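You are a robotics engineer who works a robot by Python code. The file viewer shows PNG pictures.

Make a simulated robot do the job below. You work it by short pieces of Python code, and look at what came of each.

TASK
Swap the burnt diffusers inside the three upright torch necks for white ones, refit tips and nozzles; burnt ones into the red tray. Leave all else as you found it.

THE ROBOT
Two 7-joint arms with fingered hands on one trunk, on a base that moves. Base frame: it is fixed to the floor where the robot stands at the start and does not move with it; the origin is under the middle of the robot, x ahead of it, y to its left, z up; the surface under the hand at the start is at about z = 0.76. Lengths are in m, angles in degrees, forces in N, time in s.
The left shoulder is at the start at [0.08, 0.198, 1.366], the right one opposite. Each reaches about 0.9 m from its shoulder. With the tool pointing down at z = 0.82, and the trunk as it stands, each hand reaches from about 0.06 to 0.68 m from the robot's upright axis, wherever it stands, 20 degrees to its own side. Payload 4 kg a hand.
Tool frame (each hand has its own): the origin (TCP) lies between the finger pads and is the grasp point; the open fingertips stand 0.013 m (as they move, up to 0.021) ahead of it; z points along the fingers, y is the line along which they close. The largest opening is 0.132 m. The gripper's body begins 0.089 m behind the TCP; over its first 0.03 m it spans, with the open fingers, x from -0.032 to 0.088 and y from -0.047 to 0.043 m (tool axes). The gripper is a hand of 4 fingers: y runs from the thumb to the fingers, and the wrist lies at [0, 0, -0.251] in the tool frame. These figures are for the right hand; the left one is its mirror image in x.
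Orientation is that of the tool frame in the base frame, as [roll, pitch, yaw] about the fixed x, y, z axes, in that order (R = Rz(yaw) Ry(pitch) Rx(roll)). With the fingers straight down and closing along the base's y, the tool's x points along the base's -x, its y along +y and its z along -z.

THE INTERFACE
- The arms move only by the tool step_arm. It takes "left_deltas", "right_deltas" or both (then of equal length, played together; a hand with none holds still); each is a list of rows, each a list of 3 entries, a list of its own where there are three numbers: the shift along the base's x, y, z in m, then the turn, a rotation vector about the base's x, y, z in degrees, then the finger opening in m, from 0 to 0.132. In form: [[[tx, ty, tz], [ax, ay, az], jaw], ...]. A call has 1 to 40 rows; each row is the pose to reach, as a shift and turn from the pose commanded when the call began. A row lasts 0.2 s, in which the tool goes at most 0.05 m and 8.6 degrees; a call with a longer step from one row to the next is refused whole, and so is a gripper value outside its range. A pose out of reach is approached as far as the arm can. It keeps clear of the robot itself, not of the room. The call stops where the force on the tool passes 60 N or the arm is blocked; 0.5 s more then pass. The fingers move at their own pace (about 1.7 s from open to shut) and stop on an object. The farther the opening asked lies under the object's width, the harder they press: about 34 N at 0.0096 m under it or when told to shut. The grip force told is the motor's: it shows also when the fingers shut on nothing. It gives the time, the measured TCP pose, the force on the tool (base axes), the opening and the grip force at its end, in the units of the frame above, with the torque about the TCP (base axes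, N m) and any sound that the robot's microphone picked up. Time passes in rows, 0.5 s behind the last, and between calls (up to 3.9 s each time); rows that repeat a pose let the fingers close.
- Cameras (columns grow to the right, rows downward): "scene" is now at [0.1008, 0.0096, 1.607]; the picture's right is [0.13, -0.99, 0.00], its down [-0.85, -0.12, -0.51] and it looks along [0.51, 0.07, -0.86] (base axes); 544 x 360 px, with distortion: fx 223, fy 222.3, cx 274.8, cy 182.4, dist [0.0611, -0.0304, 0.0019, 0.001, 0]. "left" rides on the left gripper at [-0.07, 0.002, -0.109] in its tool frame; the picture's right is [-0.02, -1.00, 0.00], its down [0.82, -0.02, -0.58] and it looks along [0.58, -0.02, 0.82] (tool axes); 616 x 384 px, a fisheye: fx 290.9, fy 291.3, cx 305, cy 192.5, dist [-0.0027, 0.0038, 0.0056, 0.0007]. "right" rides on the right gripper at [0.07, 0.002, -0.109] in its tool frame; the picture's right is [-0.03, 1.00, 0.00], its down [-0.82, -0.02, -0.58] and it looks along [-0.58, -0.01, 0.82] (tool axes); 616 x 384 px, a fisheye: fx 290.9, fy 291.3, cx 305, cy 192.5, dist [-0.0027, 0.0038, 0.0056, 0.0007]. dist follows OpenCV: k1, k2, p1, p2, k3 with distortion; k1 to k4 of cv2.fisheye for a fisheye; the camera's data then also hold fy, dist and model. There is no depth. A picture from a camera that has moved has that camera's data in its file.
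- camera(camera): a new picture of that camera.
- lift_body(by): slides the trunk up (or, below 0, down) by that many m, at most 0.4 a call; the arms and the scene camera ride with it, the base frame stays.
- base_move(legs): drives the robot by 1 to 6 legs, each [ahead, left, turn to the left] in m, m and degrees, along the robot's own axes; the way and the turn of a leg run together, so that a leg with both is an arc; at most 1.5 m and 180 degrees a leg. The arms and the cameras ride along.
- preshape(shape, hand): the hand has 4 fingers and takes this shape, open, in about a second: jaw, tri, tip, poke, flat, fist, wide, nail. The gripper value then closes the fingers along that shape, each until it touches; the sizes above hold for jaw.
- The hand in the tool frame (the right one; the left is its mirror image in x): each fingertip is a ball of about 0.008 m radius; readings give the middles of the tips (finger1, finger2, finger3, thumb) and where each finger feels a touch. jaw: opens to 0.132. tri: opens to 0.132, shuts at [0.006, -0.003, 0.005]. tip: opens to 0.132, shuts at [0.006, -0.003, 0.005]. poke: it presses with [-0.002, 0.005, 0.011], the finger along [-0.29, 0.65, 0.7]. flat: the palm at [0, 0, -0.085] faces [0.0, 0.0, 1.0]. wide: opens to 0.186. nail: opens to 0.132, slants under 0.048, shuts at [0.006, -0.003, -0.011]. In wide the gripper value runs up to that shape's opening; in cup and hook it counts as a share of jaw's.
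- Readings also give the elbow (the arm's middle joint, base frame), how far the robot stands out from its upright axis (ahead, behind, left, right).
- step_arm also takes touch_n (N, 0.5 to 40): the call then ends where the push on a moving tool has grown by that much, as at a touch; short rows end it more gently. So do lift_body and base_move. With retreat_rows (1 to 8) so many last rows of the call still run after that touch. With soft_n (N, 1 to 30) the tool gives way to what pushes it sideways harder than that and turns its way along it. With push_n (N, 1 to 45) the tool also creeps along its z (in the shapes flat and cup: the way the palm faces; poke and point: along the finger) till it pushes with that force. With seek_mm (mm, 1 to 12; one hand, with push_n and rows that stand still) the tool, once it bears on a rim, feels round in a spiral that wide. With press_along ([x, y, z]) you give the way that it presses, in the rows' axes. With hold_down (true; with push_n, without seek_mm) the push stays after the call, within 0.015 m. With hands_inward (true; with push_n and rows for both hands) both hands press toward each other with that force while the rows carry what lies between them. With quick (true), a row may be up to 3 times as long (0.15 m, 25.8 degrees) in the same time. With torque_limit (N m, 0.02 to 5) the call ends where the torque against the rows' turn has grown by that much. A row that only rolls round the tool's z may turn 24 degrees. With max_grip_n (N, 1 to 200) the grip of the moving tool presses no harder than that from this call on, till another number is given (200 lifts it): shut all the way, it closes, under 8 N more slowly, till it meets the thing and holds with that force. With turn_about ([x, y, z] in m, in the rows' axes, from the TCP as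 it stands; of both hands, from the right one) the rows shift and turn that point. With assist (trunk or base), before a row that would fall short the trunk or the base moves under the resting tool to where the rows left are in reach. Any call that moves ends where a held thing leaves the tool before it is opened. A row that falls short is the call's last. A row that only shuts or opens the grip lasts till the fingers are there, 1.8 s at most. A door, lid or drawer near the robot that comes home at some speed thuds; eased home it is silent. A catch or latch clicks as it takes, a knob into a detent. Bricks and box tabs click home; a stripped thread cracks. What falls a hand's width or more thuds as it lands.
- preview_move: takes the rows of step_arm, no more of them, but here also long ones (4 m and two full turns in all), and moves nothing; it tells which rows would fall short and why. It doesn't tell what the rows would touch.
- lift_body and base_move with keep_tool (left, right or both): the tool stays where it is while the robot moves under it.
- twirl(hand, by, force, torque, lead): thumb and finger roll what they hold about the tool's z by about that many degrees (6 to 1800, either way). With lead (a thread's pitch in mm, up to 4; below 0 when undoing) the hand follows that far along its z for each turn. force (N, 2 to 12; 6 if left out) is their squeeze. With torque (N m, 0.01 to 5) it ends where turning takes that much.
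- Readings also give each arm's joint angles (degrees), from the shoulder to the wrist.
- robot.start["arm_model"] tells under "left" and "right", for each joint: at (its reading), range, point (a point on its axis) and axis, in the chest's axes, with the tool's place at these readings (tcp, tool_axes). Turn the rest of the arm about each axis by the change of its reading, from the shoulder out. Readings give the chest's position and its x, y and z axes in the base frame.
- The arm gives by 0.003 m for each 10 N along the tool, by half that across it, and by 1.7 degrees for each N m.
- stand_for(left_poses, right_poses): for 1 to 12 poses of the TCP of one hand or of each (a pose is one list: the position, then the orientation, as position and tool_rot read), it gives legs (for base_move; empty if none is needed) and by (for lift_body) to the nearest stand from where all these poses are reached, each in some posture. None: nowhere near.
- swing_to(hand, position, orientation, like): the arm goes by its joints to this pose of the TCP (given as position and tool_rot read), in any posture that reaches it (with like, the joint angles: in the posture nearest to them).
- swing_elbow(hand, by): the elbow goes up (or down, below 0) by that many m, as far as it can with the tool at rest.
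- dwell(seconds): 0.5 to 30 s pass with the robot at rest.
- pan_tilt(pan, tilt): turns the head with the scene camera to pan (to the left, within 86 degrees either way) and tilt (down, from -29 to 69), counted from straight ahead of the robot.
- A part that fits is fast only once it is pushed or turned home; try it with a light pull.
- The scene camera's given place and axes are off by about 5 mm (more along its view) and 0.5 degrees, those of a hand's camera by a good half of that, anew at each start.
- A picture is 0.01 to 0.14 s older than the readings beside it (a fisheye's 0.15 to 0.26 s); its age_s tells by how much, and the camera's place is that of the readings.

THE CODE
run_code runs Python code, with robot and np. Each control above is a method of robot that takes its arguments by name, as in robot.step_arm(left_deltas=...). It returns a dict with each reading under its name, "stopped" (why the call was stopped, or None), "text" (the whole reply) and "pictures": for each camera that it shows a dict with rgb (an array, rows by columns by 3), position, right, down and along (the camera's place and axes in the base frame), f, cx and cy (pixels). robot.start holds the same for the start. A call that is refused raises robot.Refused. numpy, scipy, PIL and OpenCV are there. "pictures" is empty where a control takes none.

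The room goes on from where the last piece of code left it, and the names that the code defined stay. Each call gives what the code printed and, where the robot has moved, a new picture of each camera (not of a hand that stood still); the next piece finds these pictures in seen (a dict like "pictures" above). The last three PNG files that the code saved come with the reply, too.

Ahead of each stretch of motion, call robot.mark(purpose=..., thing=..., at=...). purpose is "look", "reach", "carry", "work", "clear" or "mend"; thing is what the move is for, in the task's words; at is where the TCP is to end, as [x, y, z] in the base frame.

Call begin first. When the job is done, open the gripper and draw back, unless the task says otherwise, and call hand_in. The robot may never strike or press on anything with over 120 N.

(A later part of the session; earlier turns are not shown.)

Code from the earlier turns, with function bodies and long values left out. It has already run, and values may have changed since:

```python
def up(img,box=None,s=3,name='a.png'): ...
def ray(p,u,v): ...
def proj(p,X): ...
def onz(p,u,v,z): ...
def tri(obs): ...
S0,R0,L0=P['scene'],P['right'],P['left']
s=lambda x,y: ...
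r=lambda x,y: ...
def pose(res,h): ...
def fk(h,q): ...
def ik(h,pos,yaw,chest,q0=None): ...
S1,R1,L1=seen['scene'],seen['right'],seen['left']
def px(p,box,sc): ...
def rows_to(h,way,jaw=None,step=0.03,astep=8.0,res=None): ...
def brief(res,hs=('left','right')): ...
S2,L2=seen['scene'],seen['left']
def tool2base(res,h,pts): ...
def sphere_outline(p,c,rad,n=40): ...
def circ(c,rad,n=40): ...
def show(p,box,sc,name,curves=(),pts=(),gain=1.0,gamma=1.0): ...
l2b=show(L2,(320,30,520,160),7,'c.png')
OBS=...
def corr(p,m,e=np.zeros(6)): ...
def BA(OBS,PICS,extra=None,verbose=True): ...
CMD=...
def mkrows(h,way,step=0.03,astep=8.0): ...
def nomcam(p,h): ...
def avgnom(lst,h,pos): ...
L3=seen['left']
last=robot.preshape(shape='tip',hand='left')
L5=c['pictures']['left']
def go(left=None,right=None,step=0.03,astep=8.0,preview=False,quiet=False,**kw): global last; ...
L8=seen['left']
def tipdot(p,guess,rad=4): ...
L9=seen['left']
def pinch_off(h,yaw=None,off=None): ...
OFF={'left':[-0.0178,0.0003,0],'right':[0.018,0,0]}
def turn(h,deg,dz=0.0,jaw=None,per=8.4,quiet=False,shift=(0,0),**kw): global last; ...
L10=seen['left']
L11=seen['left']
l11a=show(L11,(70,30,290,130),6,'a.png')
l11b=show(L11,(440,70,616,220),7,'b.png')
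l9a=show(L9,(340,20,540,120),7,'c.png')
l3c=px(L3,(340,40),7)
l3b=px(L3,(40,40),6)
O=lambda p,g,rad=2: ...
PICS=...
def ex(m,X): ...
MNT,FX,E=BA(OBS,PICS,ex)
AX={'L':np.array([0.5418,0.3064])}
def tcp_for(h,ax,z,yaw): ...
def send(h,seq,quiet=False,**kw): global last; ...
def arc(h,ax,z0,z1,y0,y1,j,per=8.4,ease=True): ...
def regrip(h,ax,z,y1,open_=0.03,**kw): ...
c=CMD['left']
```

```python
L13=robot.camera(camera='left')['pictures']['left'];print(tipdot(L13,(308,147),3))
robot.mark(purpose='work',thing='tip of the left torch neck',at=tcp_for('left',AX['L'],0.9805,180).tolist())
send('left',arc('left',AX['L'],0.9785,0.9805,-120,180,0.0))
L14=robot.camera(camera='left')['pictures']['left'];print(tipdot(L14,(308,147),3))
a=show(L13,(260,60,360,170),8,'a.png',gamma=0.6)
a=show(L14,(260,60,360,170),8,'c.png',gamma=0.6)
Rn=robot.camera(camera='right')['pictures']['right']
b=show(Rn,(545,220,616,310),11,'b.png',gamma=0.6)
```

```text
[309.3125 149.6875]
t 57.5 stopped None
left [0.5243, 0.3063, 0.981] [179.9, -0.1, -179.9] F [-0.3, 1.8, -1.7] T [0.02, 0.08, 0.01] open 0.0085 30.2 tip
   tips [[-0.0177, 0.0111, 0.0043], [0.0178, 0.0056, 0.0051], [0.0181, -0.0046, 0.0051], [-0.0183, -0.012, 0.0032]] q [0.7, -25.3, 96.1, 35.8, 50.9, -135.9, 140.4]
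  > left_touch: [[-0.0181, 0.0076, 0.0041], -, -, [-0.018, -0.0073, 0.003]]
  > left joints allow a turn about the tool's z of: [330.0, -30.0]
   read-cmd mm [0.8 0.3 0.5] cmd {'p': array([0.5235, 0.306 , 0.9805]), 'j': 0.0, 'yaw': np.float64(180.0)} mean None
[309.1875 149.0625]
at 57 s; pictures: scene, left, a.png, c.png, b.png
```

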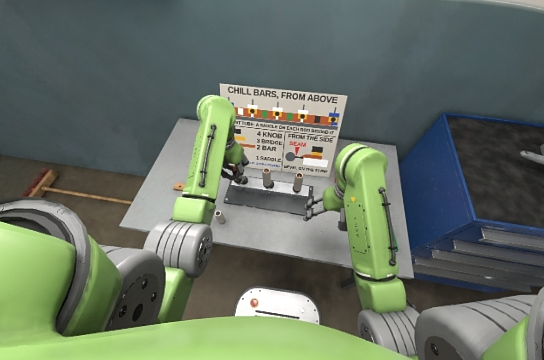

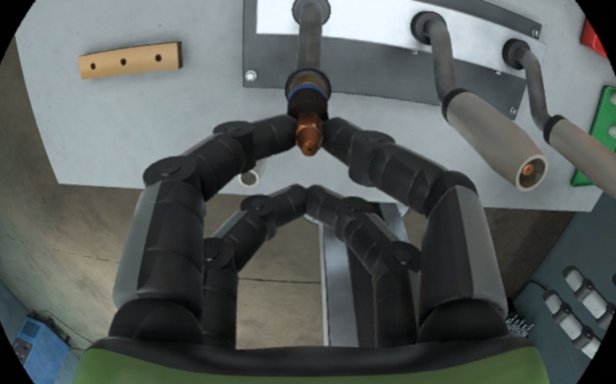

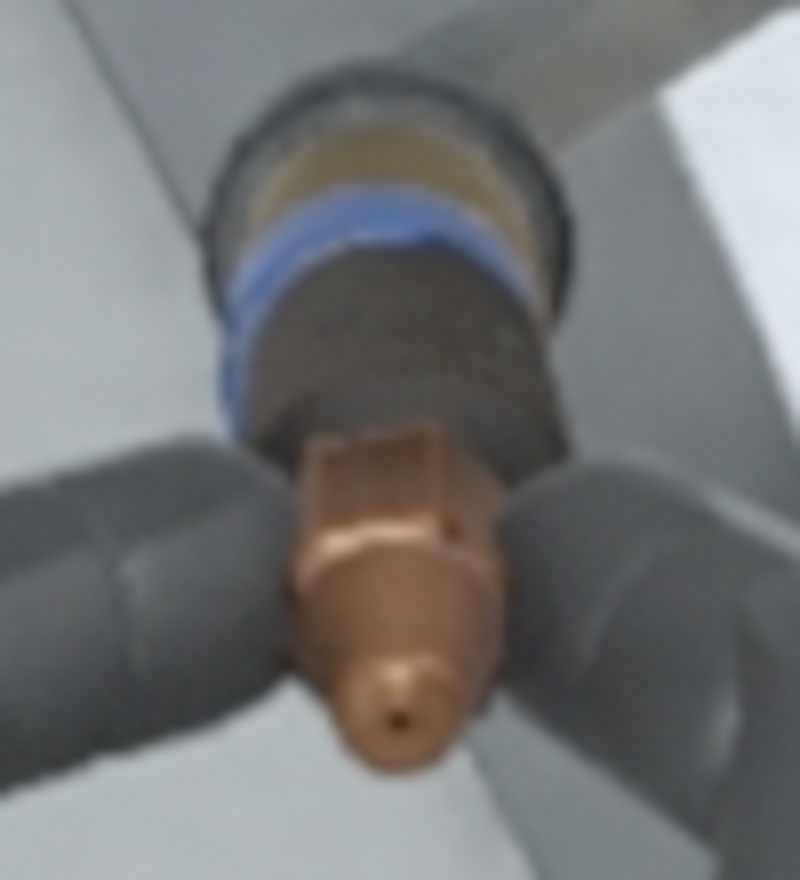

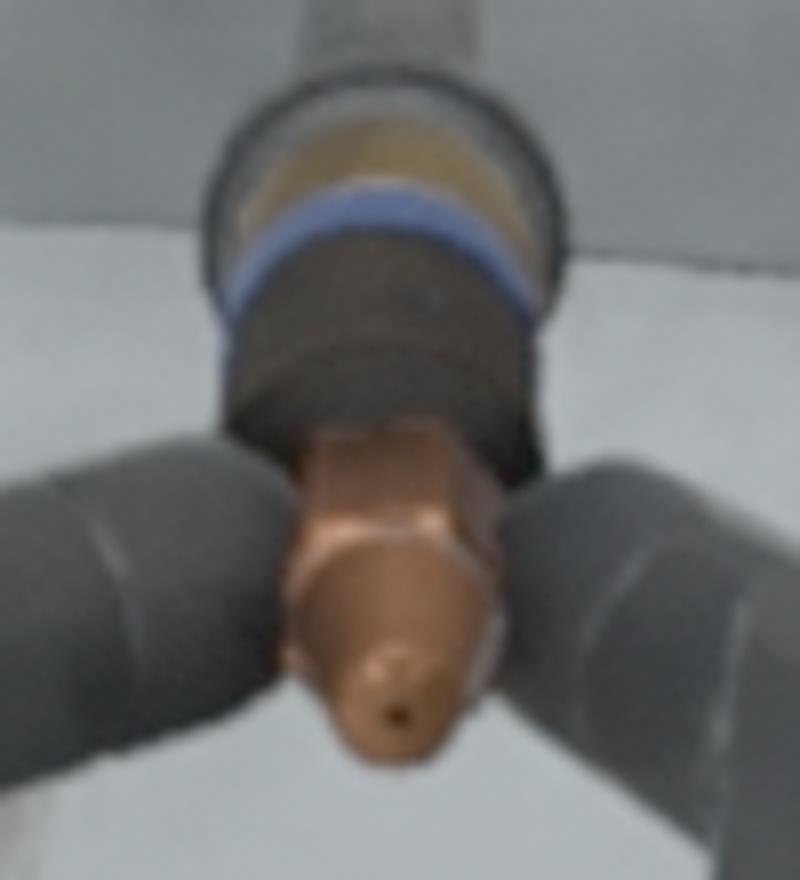

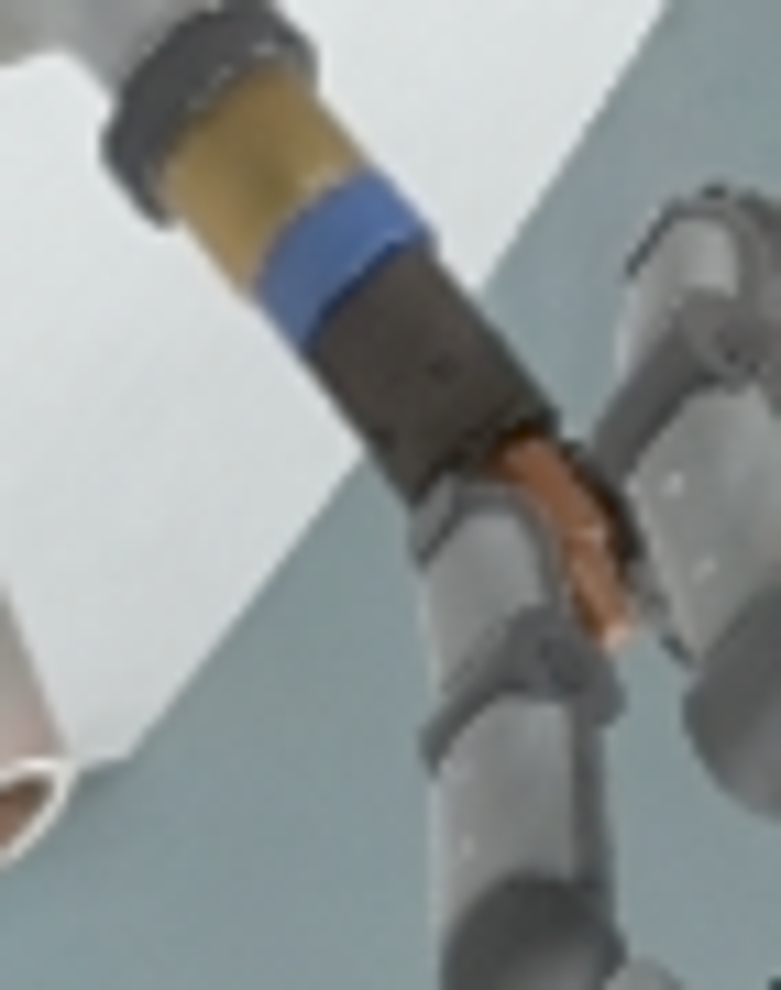

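```python
c=CMD['left'];p=c['p'].copy()
send('left',[(p+[0,0,0.0015*i],180,0.0) for i in range(1,5)],touch_n=5)
Rn=robot.camera(camera='right')['pictures']['right']
b=show(Rn,(545,220,616,310),11,'b.png',gamma=0.6)
```

```text
t 58.5 stopped stopped in row 3 (left hand): the force on the tool changed by as much as was asked; the commanded pose now lies on the row's line, as far along as the tool got
left [0.5242, 0.3063, 0.9808] [179.9, 0.0, -180.0] F [-0.2, 2.3, 0.6] T [0.01, 0.05, 0.08] open 0.0082 30.3 tip
   tips [[-0.0177, 0.0111, 0.0043], [0.0178, 0.0056, 0.0051], [0.0181, -0.0046, 0.0051], [-0.0183, -0.012, 0.0032]] q [0.7, -25.3, 95.4, 37.4, 51.8, -137.3, 141.3]
  > left_touch: [[-0.0176, 0.0072, 0.004], -, -, [-0.0183, -0.0073, 0.0024]]
  > left joints allow a turn about the tool's z of: [330.0, -30.0]
  > stopped in row 3 (left hand): the force on the tool changed by as much as was asked; the commanded pose now lies on the row's line, as far along as the tool got
   read-cmd mm [0.7 0.3 0. ] cmd {'p': array([0.5235, 0.306 , 0.9808]), 'j': 0.0, 'yaw': 180} mean None
at 59 s; pictures: scene, b.png
```

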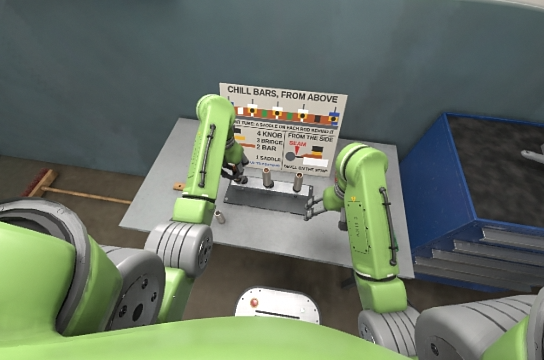

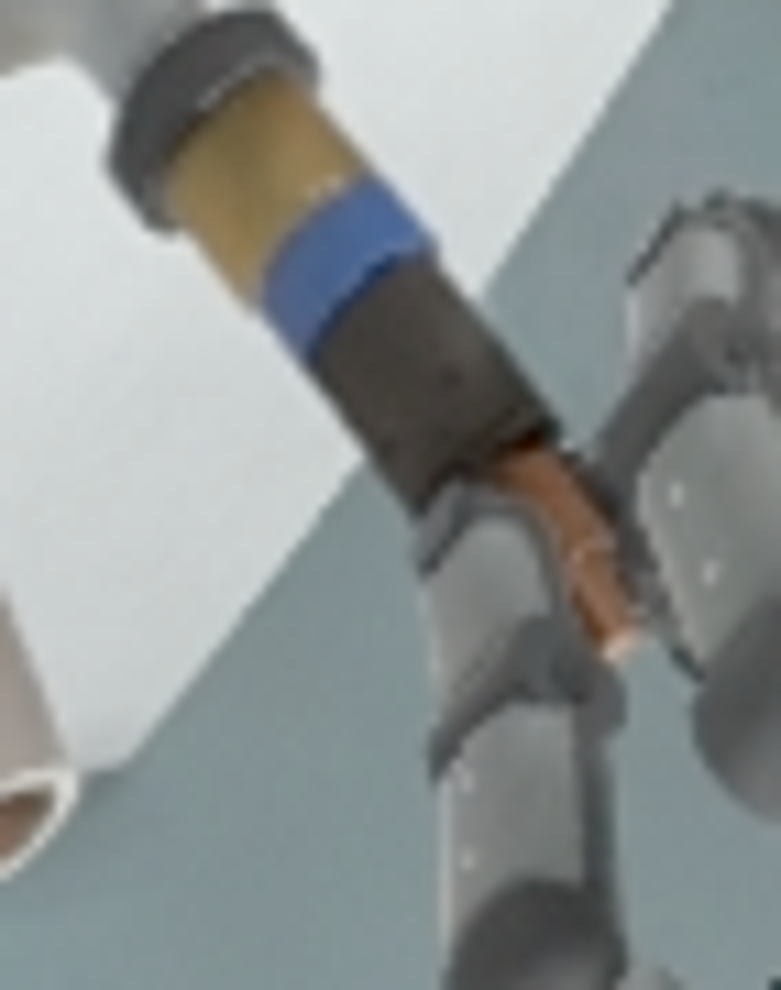

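```python
def regrip(h,ax,z,y1,open_=0.028,grip=30,quiet=True):
    c=CMD[h];y0=c['yaw'];p=c['p'].copy();p[2]=z
    seq=[(p,y0,open_)]*3+arc(h,ax,z,z,y0,y1,open_,per=20)
    seq[-1]=(seq[-1][0],y1,0.02)
    send(h,seq,quick=True,quiet=True)
    assert not last['stopped'],last['stopped']
    return send(h,[(seq[-1][0],y1,0.0)]*2,max_grip_n=grip,quiet=quiet)
robot.mark(purpose='work',thing='tip of the left torch neck',at=tcp_for('left',AX['L'],0.983,180).tolist())
regrip('left',AX['L'],0.980,-140,quiet=False)
L15=robot.camera(camera='left')['pictures']['left'];print(tipdot(L15,(308,149),3))
a=show(L15,(260,60,360,170),8,'a.png',gamma=0.6)
if last['left_finger_force']>20 and 'left_touch' in last:
    send('left',arc('left',AX['L'],0.9805,0.9835,-140,180,0.0,per=12),quick=True)
    L16=robot.camera(camera='left')['pictures']['left'];print(tipdot(L16,(308,149),3))
    a=show(L16,(260,60,360,170),8,'c.png',gamma=0.6)
    Rn=robot.camera(camera='right')['pictures']['right']
    b=show(Rn,(545,220,616,310),11,'b.png',gamma=0.6)
```

```text
t 66.1 stopped None
left [0.5282, 0.2935, 0.98] [179.8, 0.0, -139.9] F [0.5, 0.3, -1.2] T [0.02, 0.02, 0.0] open 0.0067 30.3 tip
   tips [[-0.0185, 0.0126, 0.006], [0.0176, 0.006, 0.0044], [0.0177, -0.0068, 0.0051], [-0.0189, -0.0121, 0.0049]] q [-0.9, -16.8, 76.1, 55.9, 65.5, -154.4, -163.4]
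  > left_touch: [[-0.0179, 0.0065, 0.0054], -, -, [-0.0188, -0.0078, 0.0048]]
  > left joints allow a turn about the tool's z of: [10.0, -350.0]
   read-cmd mm [ 0.2 -0.8  0. ] cmd {'p': array([0.528 , 0.2943, 0.98  ]), 'j': 0.0, 'yaw': -140} mean [0.15, 0.14, -0.04]
[308.4375 150.4375]
t 72.2 stopped None
left [0.5232, 0.3046, 0.9795] [179.8, -0.3, 179.9] F [-1.3, 2.7, -0.6] T [0.02, 0.07, 0.05] open 0.0072 30.1 tip
   tips [[-0.0179, 0.0121, 0.0045], [0.0185, 0.0047, 0.0043], [0.0184, -0.0039, 0.0039], [-0.0196, -0.0107, 0.0041]] q [0.6, -24.6, 96.1, 36.2, 52.4, -138.2, 141.9]
  > left_touch: [[-0.0177, 0.0074, 0.005], -, -, [-0.0192, -0.0058, 0.0041]]
  > left joints allow a turn about the tool's z of: [330.0, -30.0]
   read-cmd mm [-0.3 -1.4 -4. ] cmd {'p': array([0.5235, 0.306 , 0.9835]), 'j': 0.0, 'yaw': np.float64(180.0)} mean None
[307.3125 150.0625]
at 72 s; pictures: scene, a.png, c.png, b.png
```

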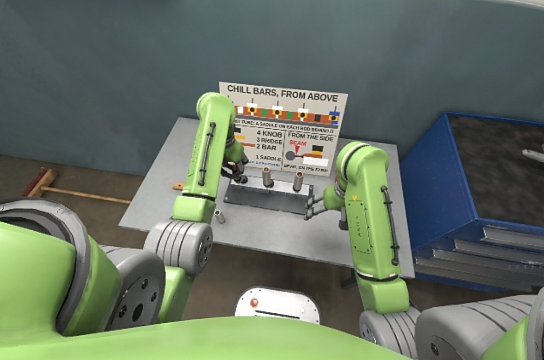

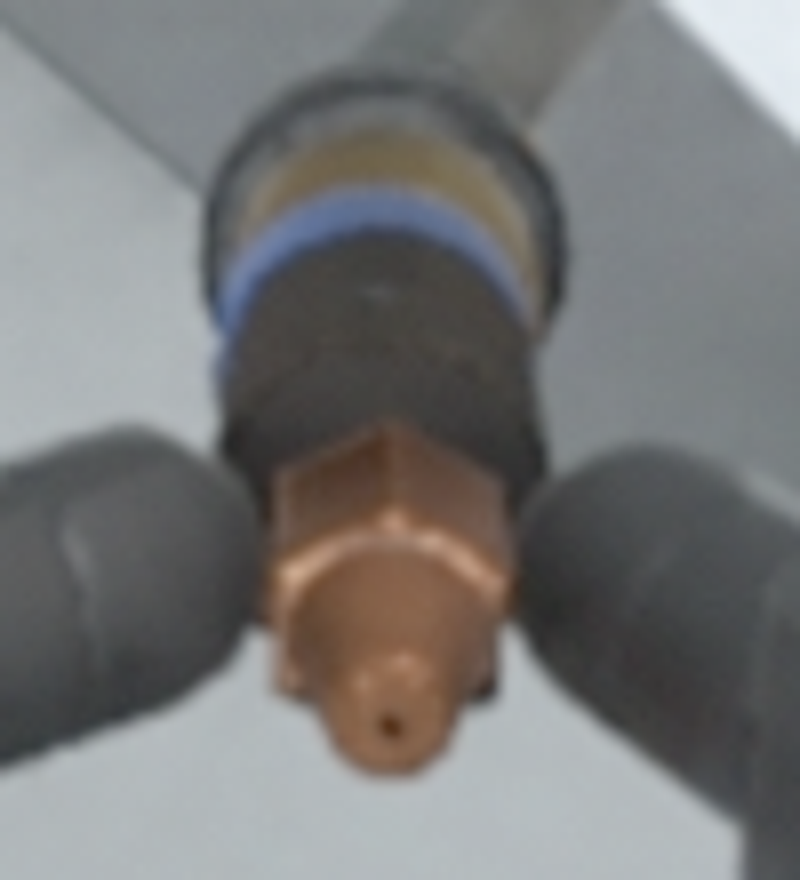

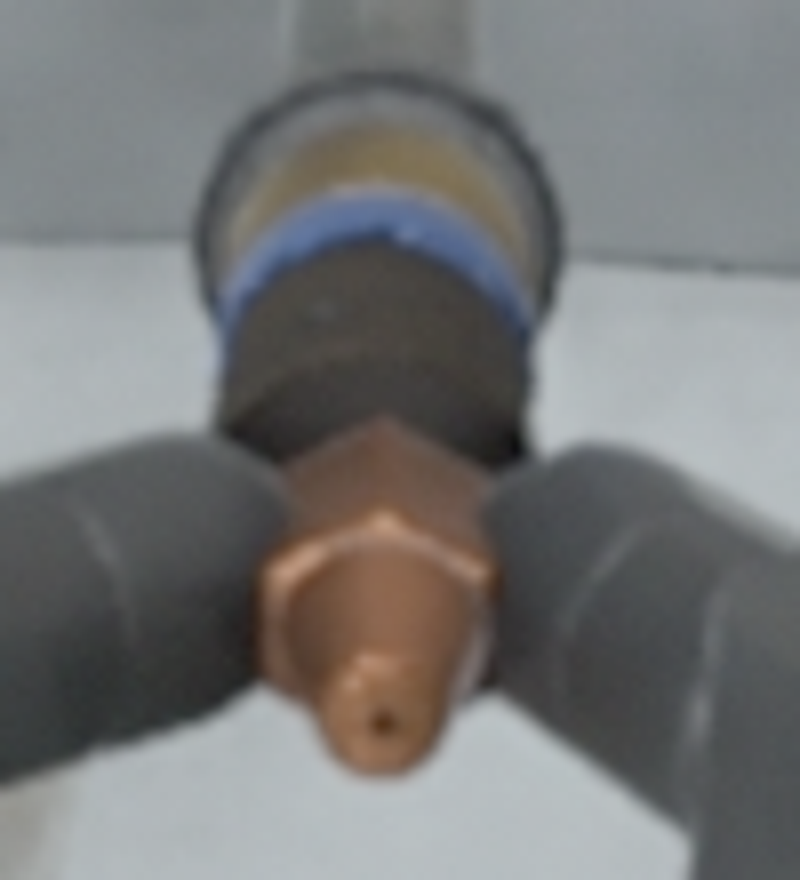

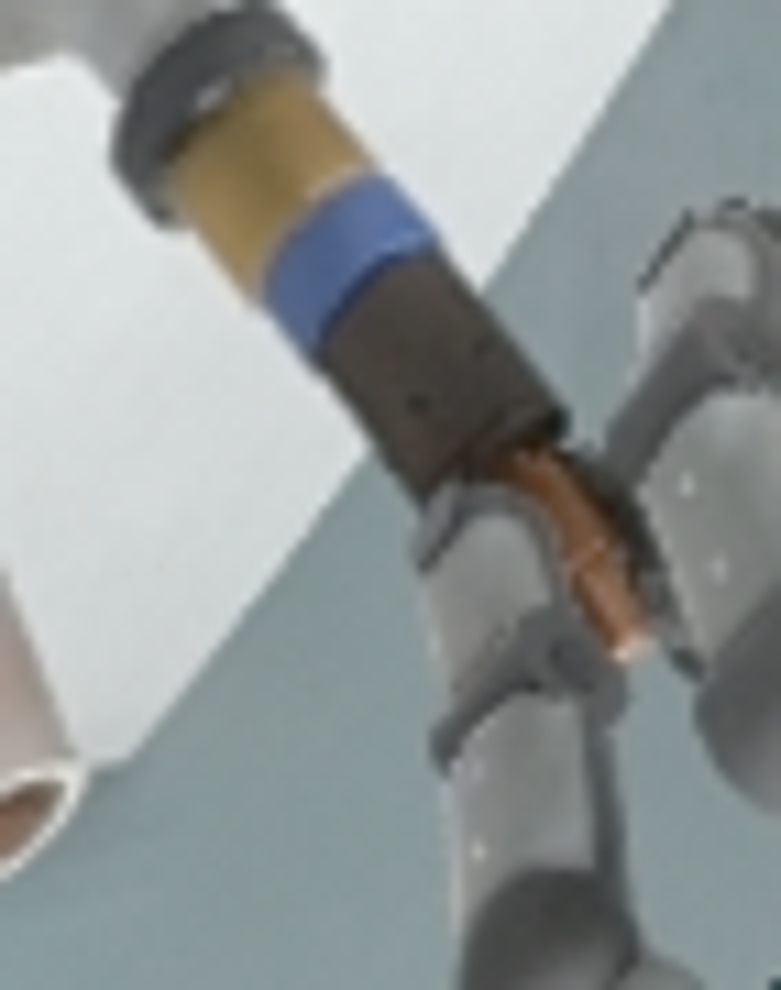

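```python
c=CMD['left'];p=c['p'].copy()
print(last['chest position'],L16['position'],L14['position'])
send('left',[(p+[0,0,0.002*i],180,0.0) for i in range(1,5)],touch_n=5)
Rn=robot.camera(camera='right')['pictures']['right']
b=show(Rn,(545,220,616,310),11,'b.png',gamma=0.6)
```

```text
[0.0435, 0.1029, 1.3462] [0.5945 0.3078 1.0868] [0.593  0.3092 1.087 ]
t 73.3 stopped stopped in row 3 (left hand): the force on the tool changed by as much as was asked; the commanded pose now lies on the row's line, as far along as the tool got
left [0.5229, 0.3048, 0.9796] [179.9, -0.3, 179.6] F [2.0, -0.2, -1.4] T [0.01, 0.05, -0.03] open 0.0072 30.3 tip
   tips [[-0.0179, 0.0121, 0.0045], [0.0185, 0.0047, 0.0043], [0.0184, -0.0039, 0.0039], [-0.0196, -0.0107, 0.0041]] q [0.7, -24.8, 95.5, 37.5, 53.1, -139.0, 142.1]
  > left_touch: [[-0.0177, 0.0073, 0.0047], -, -, [-0.0188, -0.0062, 0.0039]]
  > left joints allow a turn about the tool's z of: [330.0, -30.0]
  > stopped in row 3 (left hand): the force on the tool changed by as much as was asked; the commanded pose now lies on the row's line, as far along as the tool got
   read-cmd mm [-0.6 -1.2 -3.9] cmd {'p': array([0.5235, 0.306 , 0.9835]), 'j': 0.0, 'yaw': 180} mean None
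at 73 s; pictures: scene, b.png
```

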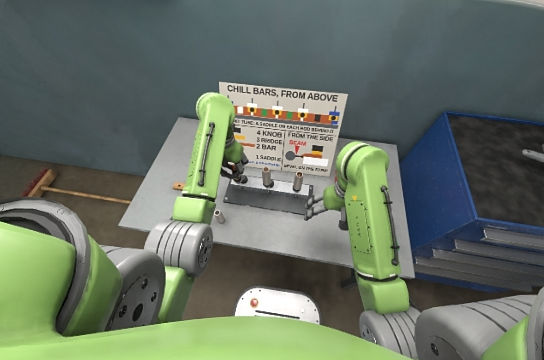

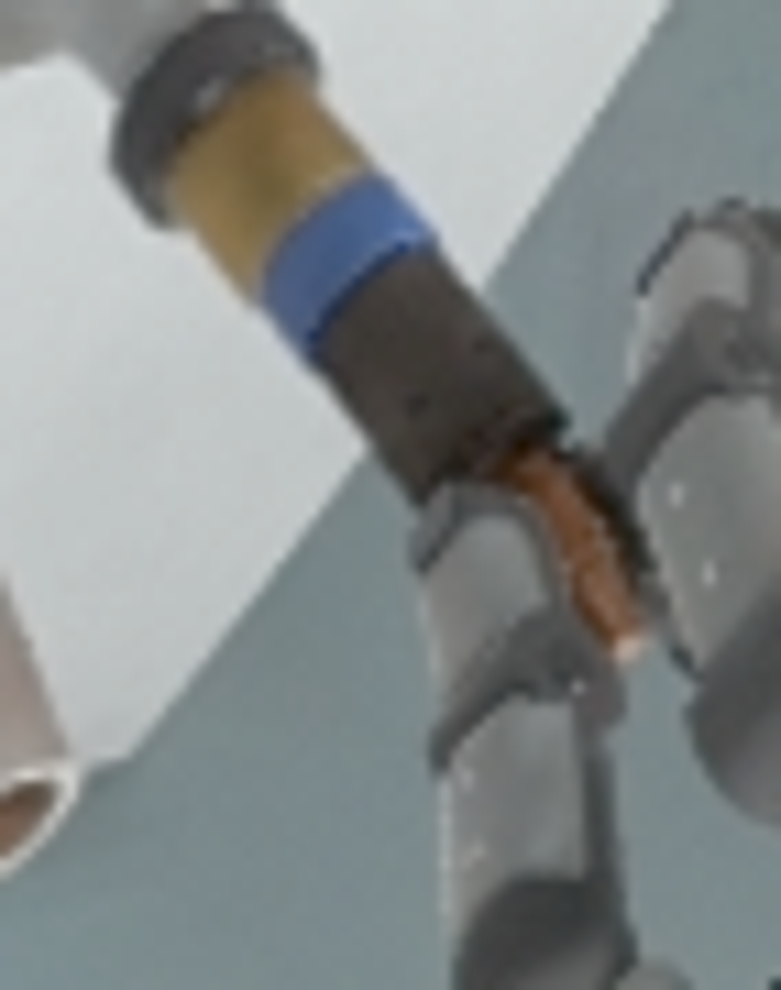

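```python
CMD['left']['p'][2]=0.9800
robot.mark(purpose='work',thing='tip of the left torch neck',at=tcp_for('left',AX['L'],0.983,160).tolist())
regrip('left',AX['L'],0.9805,-120,quiet=False)
L17=robot.camera(camera='left')['pictures']['left'];print(tipdot(L17,(308,149),3))
if last['left_finger_force']>20 and 'left_touch' in last:
    send('left',arc('left',AX['L'],0.9805,0.9835,-120,160,0.0,per=14),quick=True)
    L18=robot.camera(camera='left')['pictures']['left'];print(tipdot(L18,(308,149),3))
    a=show(L18,(260,60,360,170),8,'c.png',gamma=0.6)
    Rn=robot.camera(camera='right')['pictures']['right']
    b=show(Rn,(545,220,616,310),11,'b.png',gamma=0.6)
print(last['chest position'])
```

```text
t 81.0 stopped None
left [0.5335, 0.2898, 0.9822] [179.9, 0.0, -120.0] F [-0.7, -0.9, 0.2] T [0.01, -0.01, 0.02] open 0.0053 13.2 tip
   tips [[-0.0175, 0.0126, 0.0043], [0.0177, 0.0062, 0.0051], [0.0176, -0.0042, 0.005], [-0.0188, -0.0119, 0.0048]] q [-1.4, -17.4, 80.7, 50.3, 62.0, -150.1, -146.6]
  > left_touch: [[-0.0189, 0.0072, 0.0033], -, -, [-0.0185, -0.0069, 0.0044]]
  > left joints allow a turn about the tool's z of: [30.0, -320.0]
   read-cmd mm [ 0.5 -0.6  1.7] cmd {'p': array([0.533 , 0.2904, 0.9805]), 'j': 0.0, 'yaw': -120} mean [-0.06, -0.39, 0.17]
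[306.4375 146.5625]
[0.0427, 0.1027, 1.3483]
at 81 s; pictures: scene, left
```

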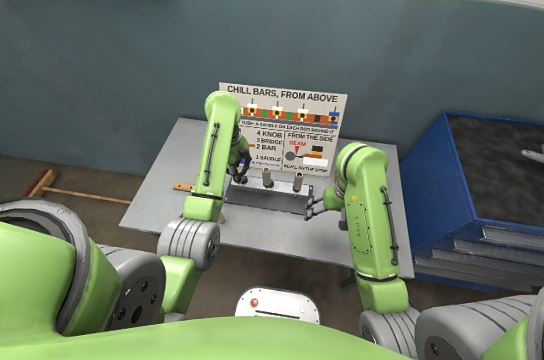

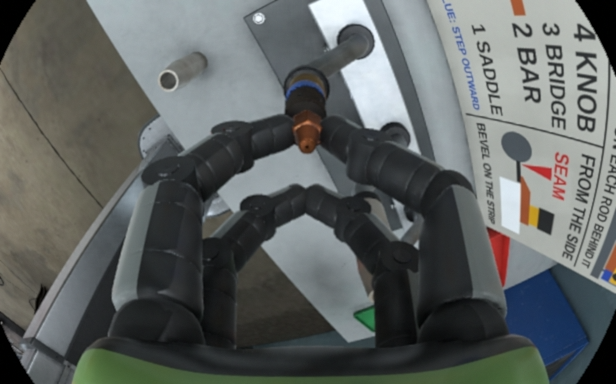

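```python
CMD['left']['p'][2]=0.9820
send('left',arc('left',AX['L'],0.9820,0.9848,-120,160,0.0,per=14),quick=True)
L18=robot.camera(camera='left')['pictures']['left'];print(tipdot(L18,(308,147),3))
a=show(L18,(260,60,360,170),8,'c.png',gamma=0.6)
Rn=robot.camera(camera='right')['pictures']['right']
b=show(Rn,(545,220,616,310),11,'b.png',gamma=0.6)
print(last['chest position'])
```

```text
t 85.9 stopped None
left [0.524, 0.312, 0.9836] [179.9, -0.2, 159.9] F [-1.9, 1.3, -4.1] T [0.04, 0.12, -0.03] open 0.0052 30.3 tip
   tips [[-0.0175, 0.0126, 0.0043], [0.0175, 0.0048, 0.0043], [0.0176, -0.0042, 0.005], [-0.0192, -0.0106, 0.0042]] q [1.5, -24.5, 96.1, 36.9, 53.2, -139.3, 121.7]
  > left_touch: [[-0.0189, 0.007, 0.004], -, -, [-0.0193, -0.006, 0.0031]]
  > left joints allow a turn about the tool's z of: [310.0, -50.0]
   read-cmd mm [-0.5 -0.3 -1.2] cmd {'p': array([0.5245, 0.3123, 0.9848]), 'j': 0.0, 'yaw': np.float64(160.0)} mean None
[307.5625 146.3125]
[0.0443, 0.1024, 1.3435]
at 86 s; pictures: scene, left, c.png, b.png
```

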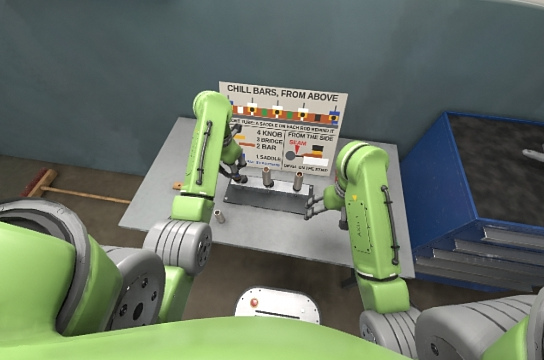

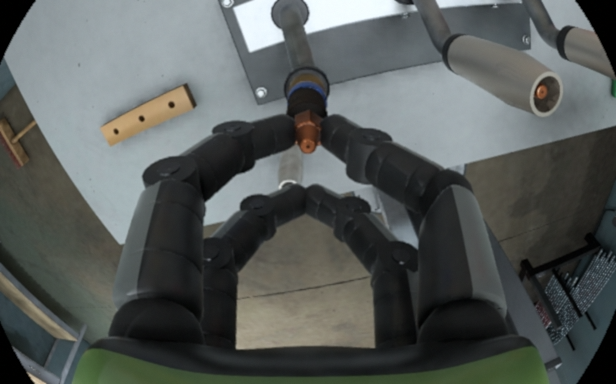

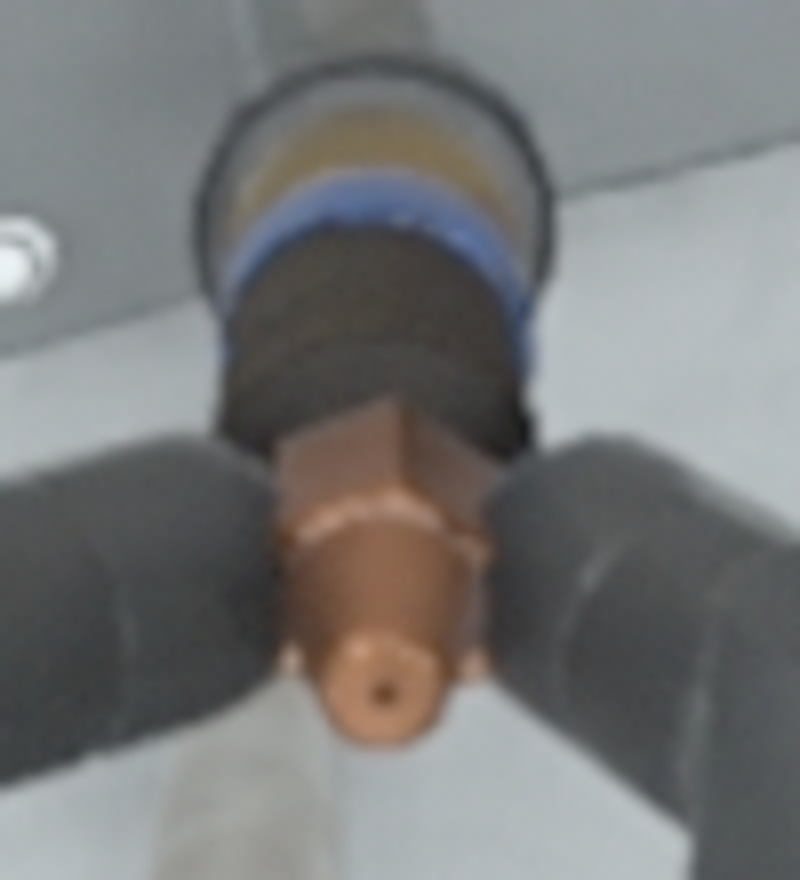

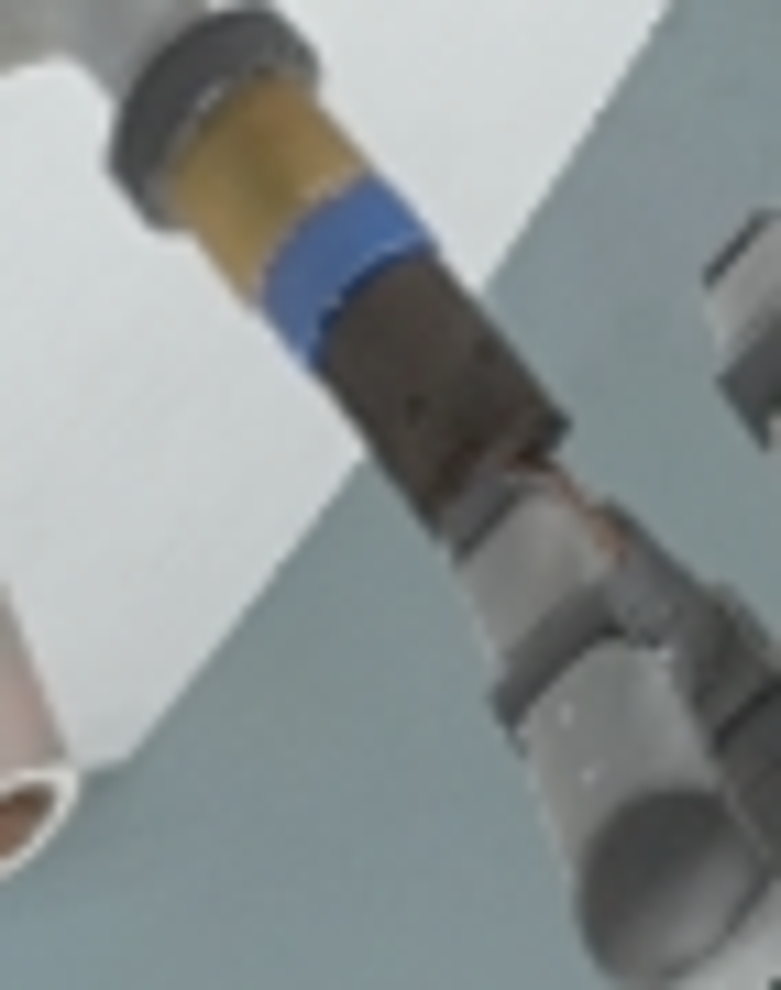

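```python
def both_touch(h):
    t=last.get(h+'_touch'); 
    if t is None: return False
    if isinstance(t,str):
        parts=t.strip()[1:-1]; return parts.startswith('[') and parts.endswith(']')
    return t[0] not in (None,'-') and t[3] not in (None,'-')
print(repr(last['left_touch']))
def undo_stroke(h,ax,z,y0,y1,pull=0.0022,pitch=0.0011):
    regrip(h,ax,z,y0)
    if not both_touch(h): send(h,[(CMD[h]['p'],y0,0.0)]*2,quiet=True)
    assert both_touch(h),last['text']
    rise=pitch*(y1-y0)/360
    seq=arc(h,ax,z+0.0005,z+rise+pull,y0,y1,0.0,per=14)
    send(h,seq+[seq[-1]]*1,quick=True)
    return z+rise
robot.mark(purpose='work',thing='tip of the left torch neck',at=tcp_for('left',AX['L'],0.985,160).tolist())
zt=undo_stroke('left',AX['L'],0.9812,-142,160)
L19=robot.camera(camera='left')['pictures']['left'];print(tipdot(L19,(308,147),3),last['chest position'])
a=show(L19,(260,60,360,170),8,'c.png',gamma=0.6)
```

```text
[[-0.0189, 0.007, 0.004], None, None, [-0.0193, -0.006, 0.0031]]
t 97.7 stopped None
left [0.5248, 0.3112, 0.9832] [-180.0, 0.0, 160.2] F [-4.2, -0.6, -1.8] T [0.05, 0.03, -0.02] open 0.0078 30.0 tip
   tips [[-0.018, 0.012, 0.0037], [0.0178, 0.0054, 0.0033], [0.0183, -0.0042, 0.0042], [-0.0193, -0.0105, 0.0027]] q [1.7, -24.4, 96.2, 36.4, 53.1, -138.7, 121.5]
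  > left_touch: [[-0.0182, 0.0066, 0.0043], -, -, [-0.0191, -0.006, 0.0028]]
  > left joints allow a turn about the tool's z of: [310.0, -50.0]
   read-cmd mm [ 0.3 -1.1 -1.1] cmd {'p': array([0.5245, 0.3123, 0.9843]), 'j': 0.0, 'yaw': np.float64(160.0)} mean None
[307.5625 147.9375] [0.0433, 0.1025, 1.3452]
at 98 s; pictures: scene, c.png
```

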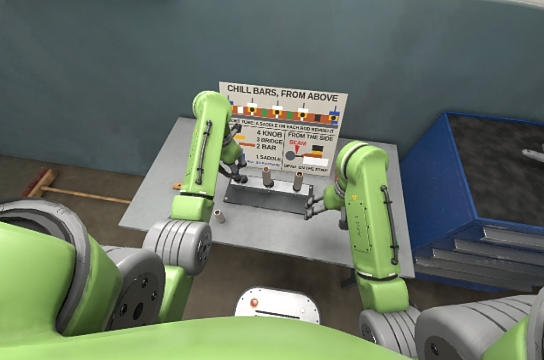

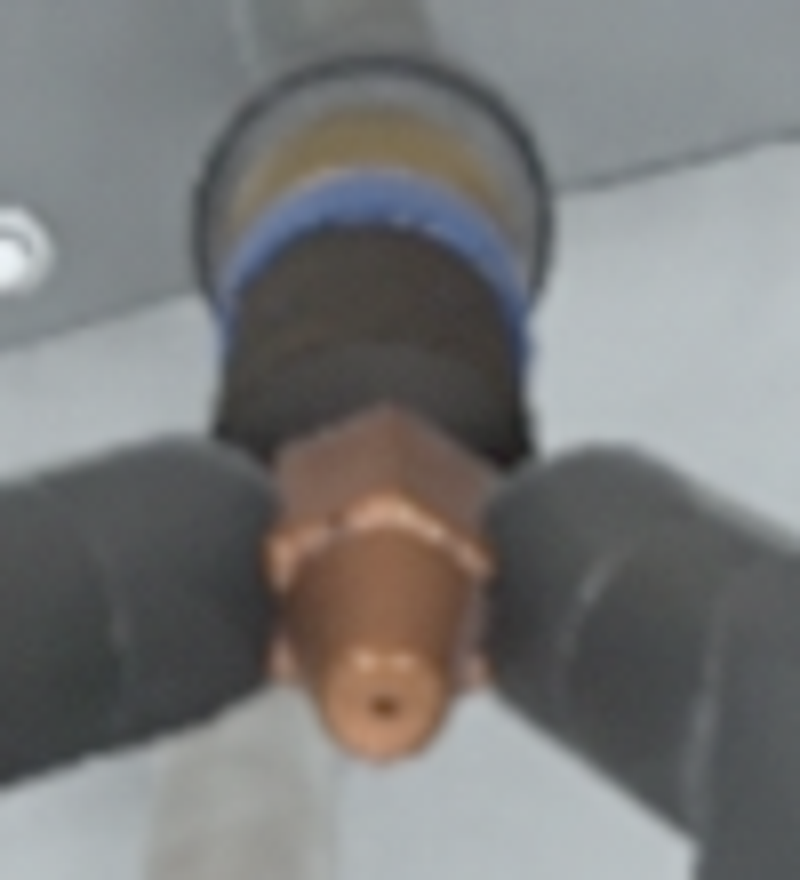

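```python
c=CMD['left'];p=c['p'].copy()
send('left',[(p+[-0.0003,0,0.002*i],160,0.0) for i in range(1,5)],touch_n=6)
L20=robot.camera(camera='left')['pictures']['left'];print(tipdot(L20,(308,147),3),last['chest position'])
a=show(L20,(260,60,360,170),8,'c.png',gamma=0.6)
```

```text
t 98.8 stopped stopped in row 3 (left hand): the force on the tool changed by as much as was asked; the commanded pose now lies on the row's line, as far along as the tool got
left [0.5246, 0.3112, 0.9835] [-179.9, -0.5, 160.2] F [-0.9, -0.7, -0.4] T [0.05, 0.04, -0.01] open 0.0078 29.4 tip
   tips [[-0.018, 0.012, 0.0037], [0.0178, 0.0054, 0.0033], [0.0183, -0.0042, 0.0042], [-0.0193, -0.0105, 0.0027]] q [1.7, -23.9, 95.4, 37.2, 54.0, -140.2, 122.6]
  > left_touch: [[-0.0173, 0.0072, 0.0035], -, -, [-0.0192, -0.0062, 0.0034]]
  > left joints allow a turn about the tool's z of: [310.0, -50.0]
  > stopped in row 3 (left hand): the force on the tool changed by as much as was asked; the commanded pose now lies on the row's line, as far along as the tool got
   read-cmd mm [ 0.4 -1.1 -0.8] cmd {'p': array([0.5242, 0.3123, 0.9843]), 'j': 0.0, 'yaw': 160} mean None
[307.1875 146.5625] [0.0427, 0.1031, 1.3448]
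at 99 s; pictures: scene, c.png
```

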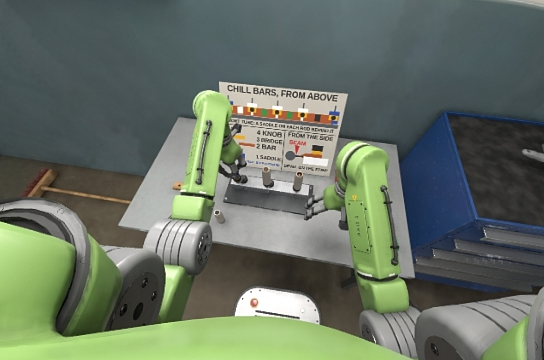

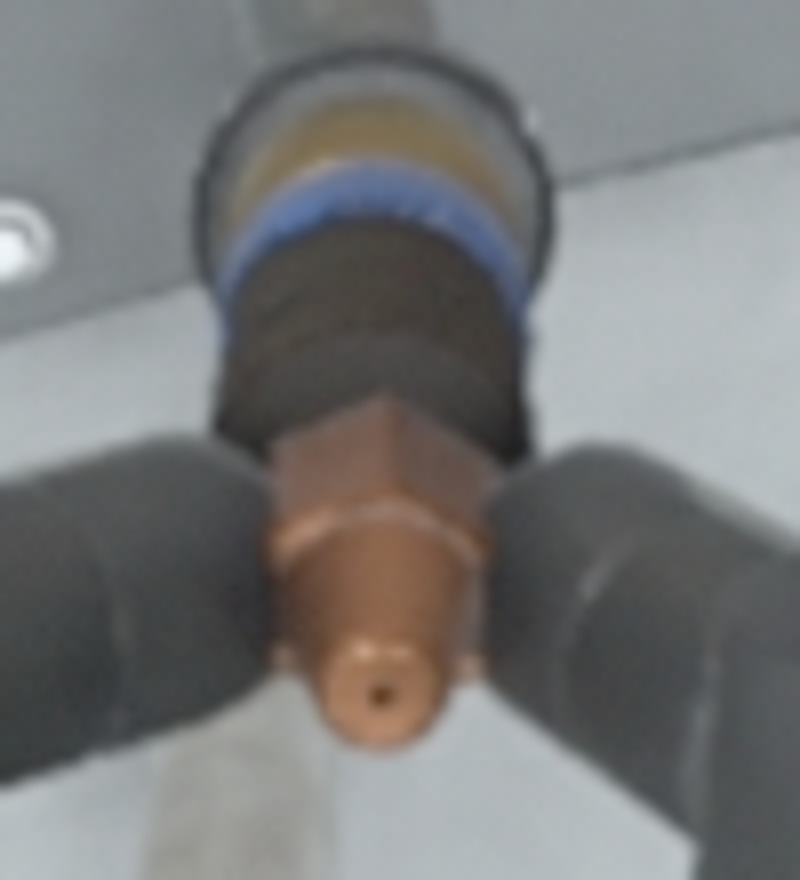

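```python
CMD['left']['p'][2]=0.9840
robot.mark(purpose='work',thing='tip of the left torch neck',at=tcp_for('left',AX['L'],0.987,160).tolist())
zt=undo_stroke('left',AX['L'],0.9822,-142,160,pull=0.0035)
L21=robot.camera(camera='left')['pictures']['left'];print(tipdot(L21,(308,147),3),last['chest position'])
a=show(L21,(260,60,360,170),8,'c.png',gamma=0.6)
Rn=robot.camera(camera='right')['pictures']['right']
b=show(Rn,(545,220,616,310),11,'b.png',gamma=0.6)
```

```text
t 110.6 stopped None
left [0.5241, 0.3116, 0.9868] [180.0, -0.1, 159.8] F [-0.5, 0.9, -0.6] T [-0.02, 0.0, 0.0] open 0.0087 30.1 tip
   tips [[-0.0181, 0.0107, 0.0036], [0.0177, 0.0055, 0.0038], [0.0175, -0.0032, 0.0044], [-0.0182, -0.0125, 0.0029]] q [1.6, -24.4, 96.3, 37.0, 53.9, -140.1, 122.2]
  > left_touch: [[-0.0177, 0.0067, 0.0034], -, -, [-0.0181, -0.0071, 0.0036]]
  > left joints allow a turn about the tool's z of: [310.0, -50.0]
   read-cmd mm [-0.4 -0.7  0.2] cmd {'p': array([0.5245, 0.3123, 0.9866]), 'j': 0.0, 'yaw': np.float64(160.0)} mean None
[309.4375 149.9375] [0.0422, 0.1023, 1.3451]
at 111 s; pictures: scene, left, c.png, b.png
```

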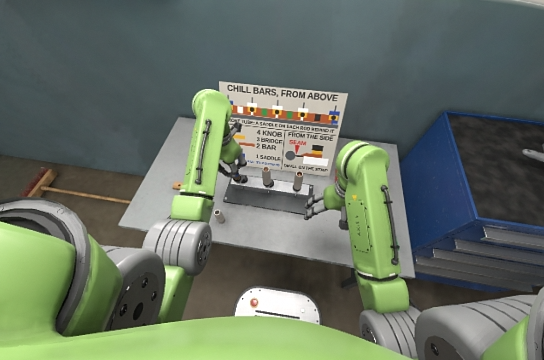

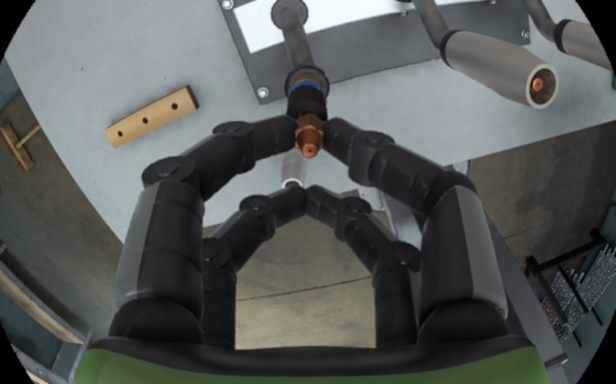

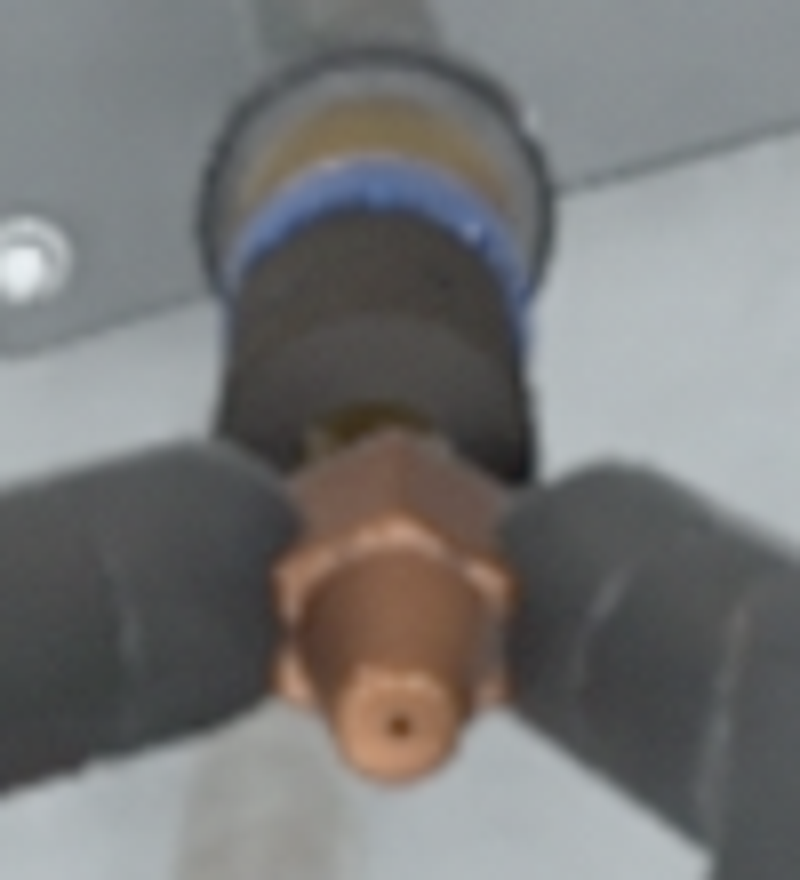

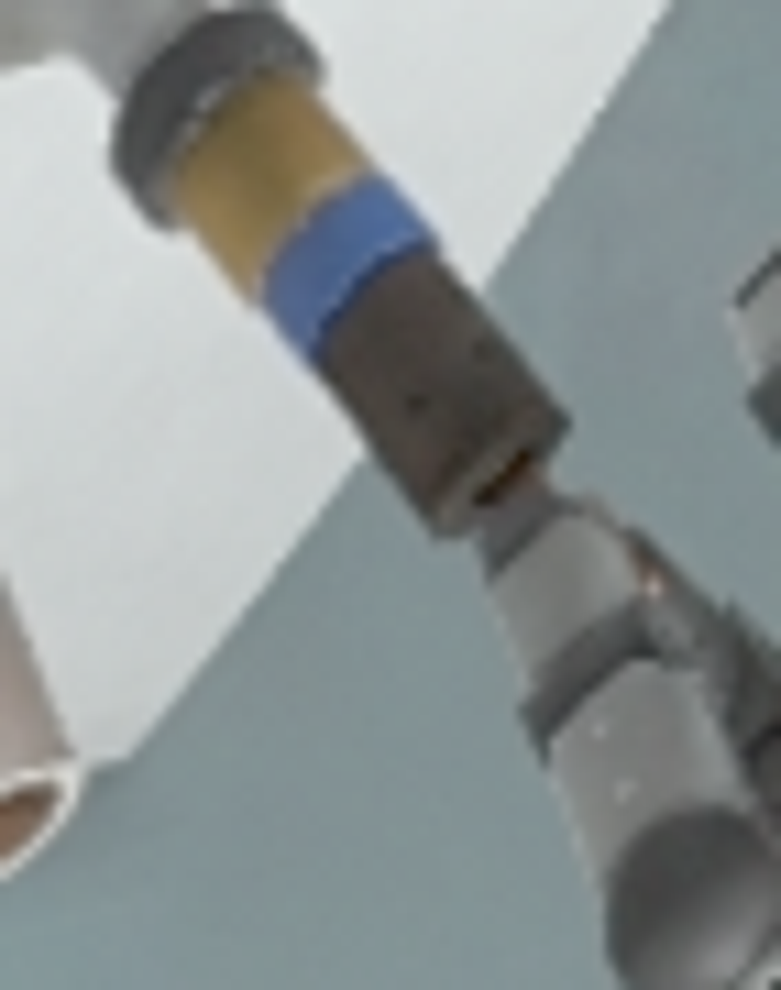

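```python
c=CMD['left'];p=c['p'].copy()
robot.mark(purpose='carry',thing='tip of the left torch neck',at=[p[0],p[1],1.012])
send('left',[(p+[0,0,dz],160,0.0) for dz in (0.003,0.008,0.015,0.021,0.0245,0.0255)])
L22=robot.camera(camera='left')['pictures']['left'];print(tipdot(L22,(309,150),3),last['chest position'])
a=show(L22,(260,50,360,170),8,'c.png',gamma=0.6)
Rn=robot.camera(camera='right')['pictures']['right'];R3=Rn
b=show(Rn,(545,220,616,330),10,'b.png',gamma=0.6)
```

```text
t 112.3 stopped None
left [0.5245, 0.3116, 1.0122] [179.9, 0.0, 159.8] F [-1.0, -0.2, 0.0] T [-0.01, 0.02, -0.01] open 0.0088 29.8 tip
   tips [[-0.0181, 0.0107, 0.0036], [0.0177, 0.0055, 0.0038], [0.0175, -0.0032, 0.0044], [-0.0189, -0.0118, 0.0038]] q [1.7, -22.4, 96.4, 39.3, 61.0, -149.1, 129.1]
  > left_touch: [[-0.0175, 0.0067, 0.0037], -, -, [-0.0196, -0.0075, 0.003]]
  > left joints allow a turn about the tool's z of: [310.0, -40.0]
   read-cmd mm [ 0.  -0.7  0.1] cmd {'p': array([0.5245, 0.3123, 1.0121]), 'j': 0.0, 'yaw': 160} mean None
[310.0625 149.8125] [0.0423, 0.1023, 1.3451]
at 112 s; pictures: scene, left, c.png, b.png
```

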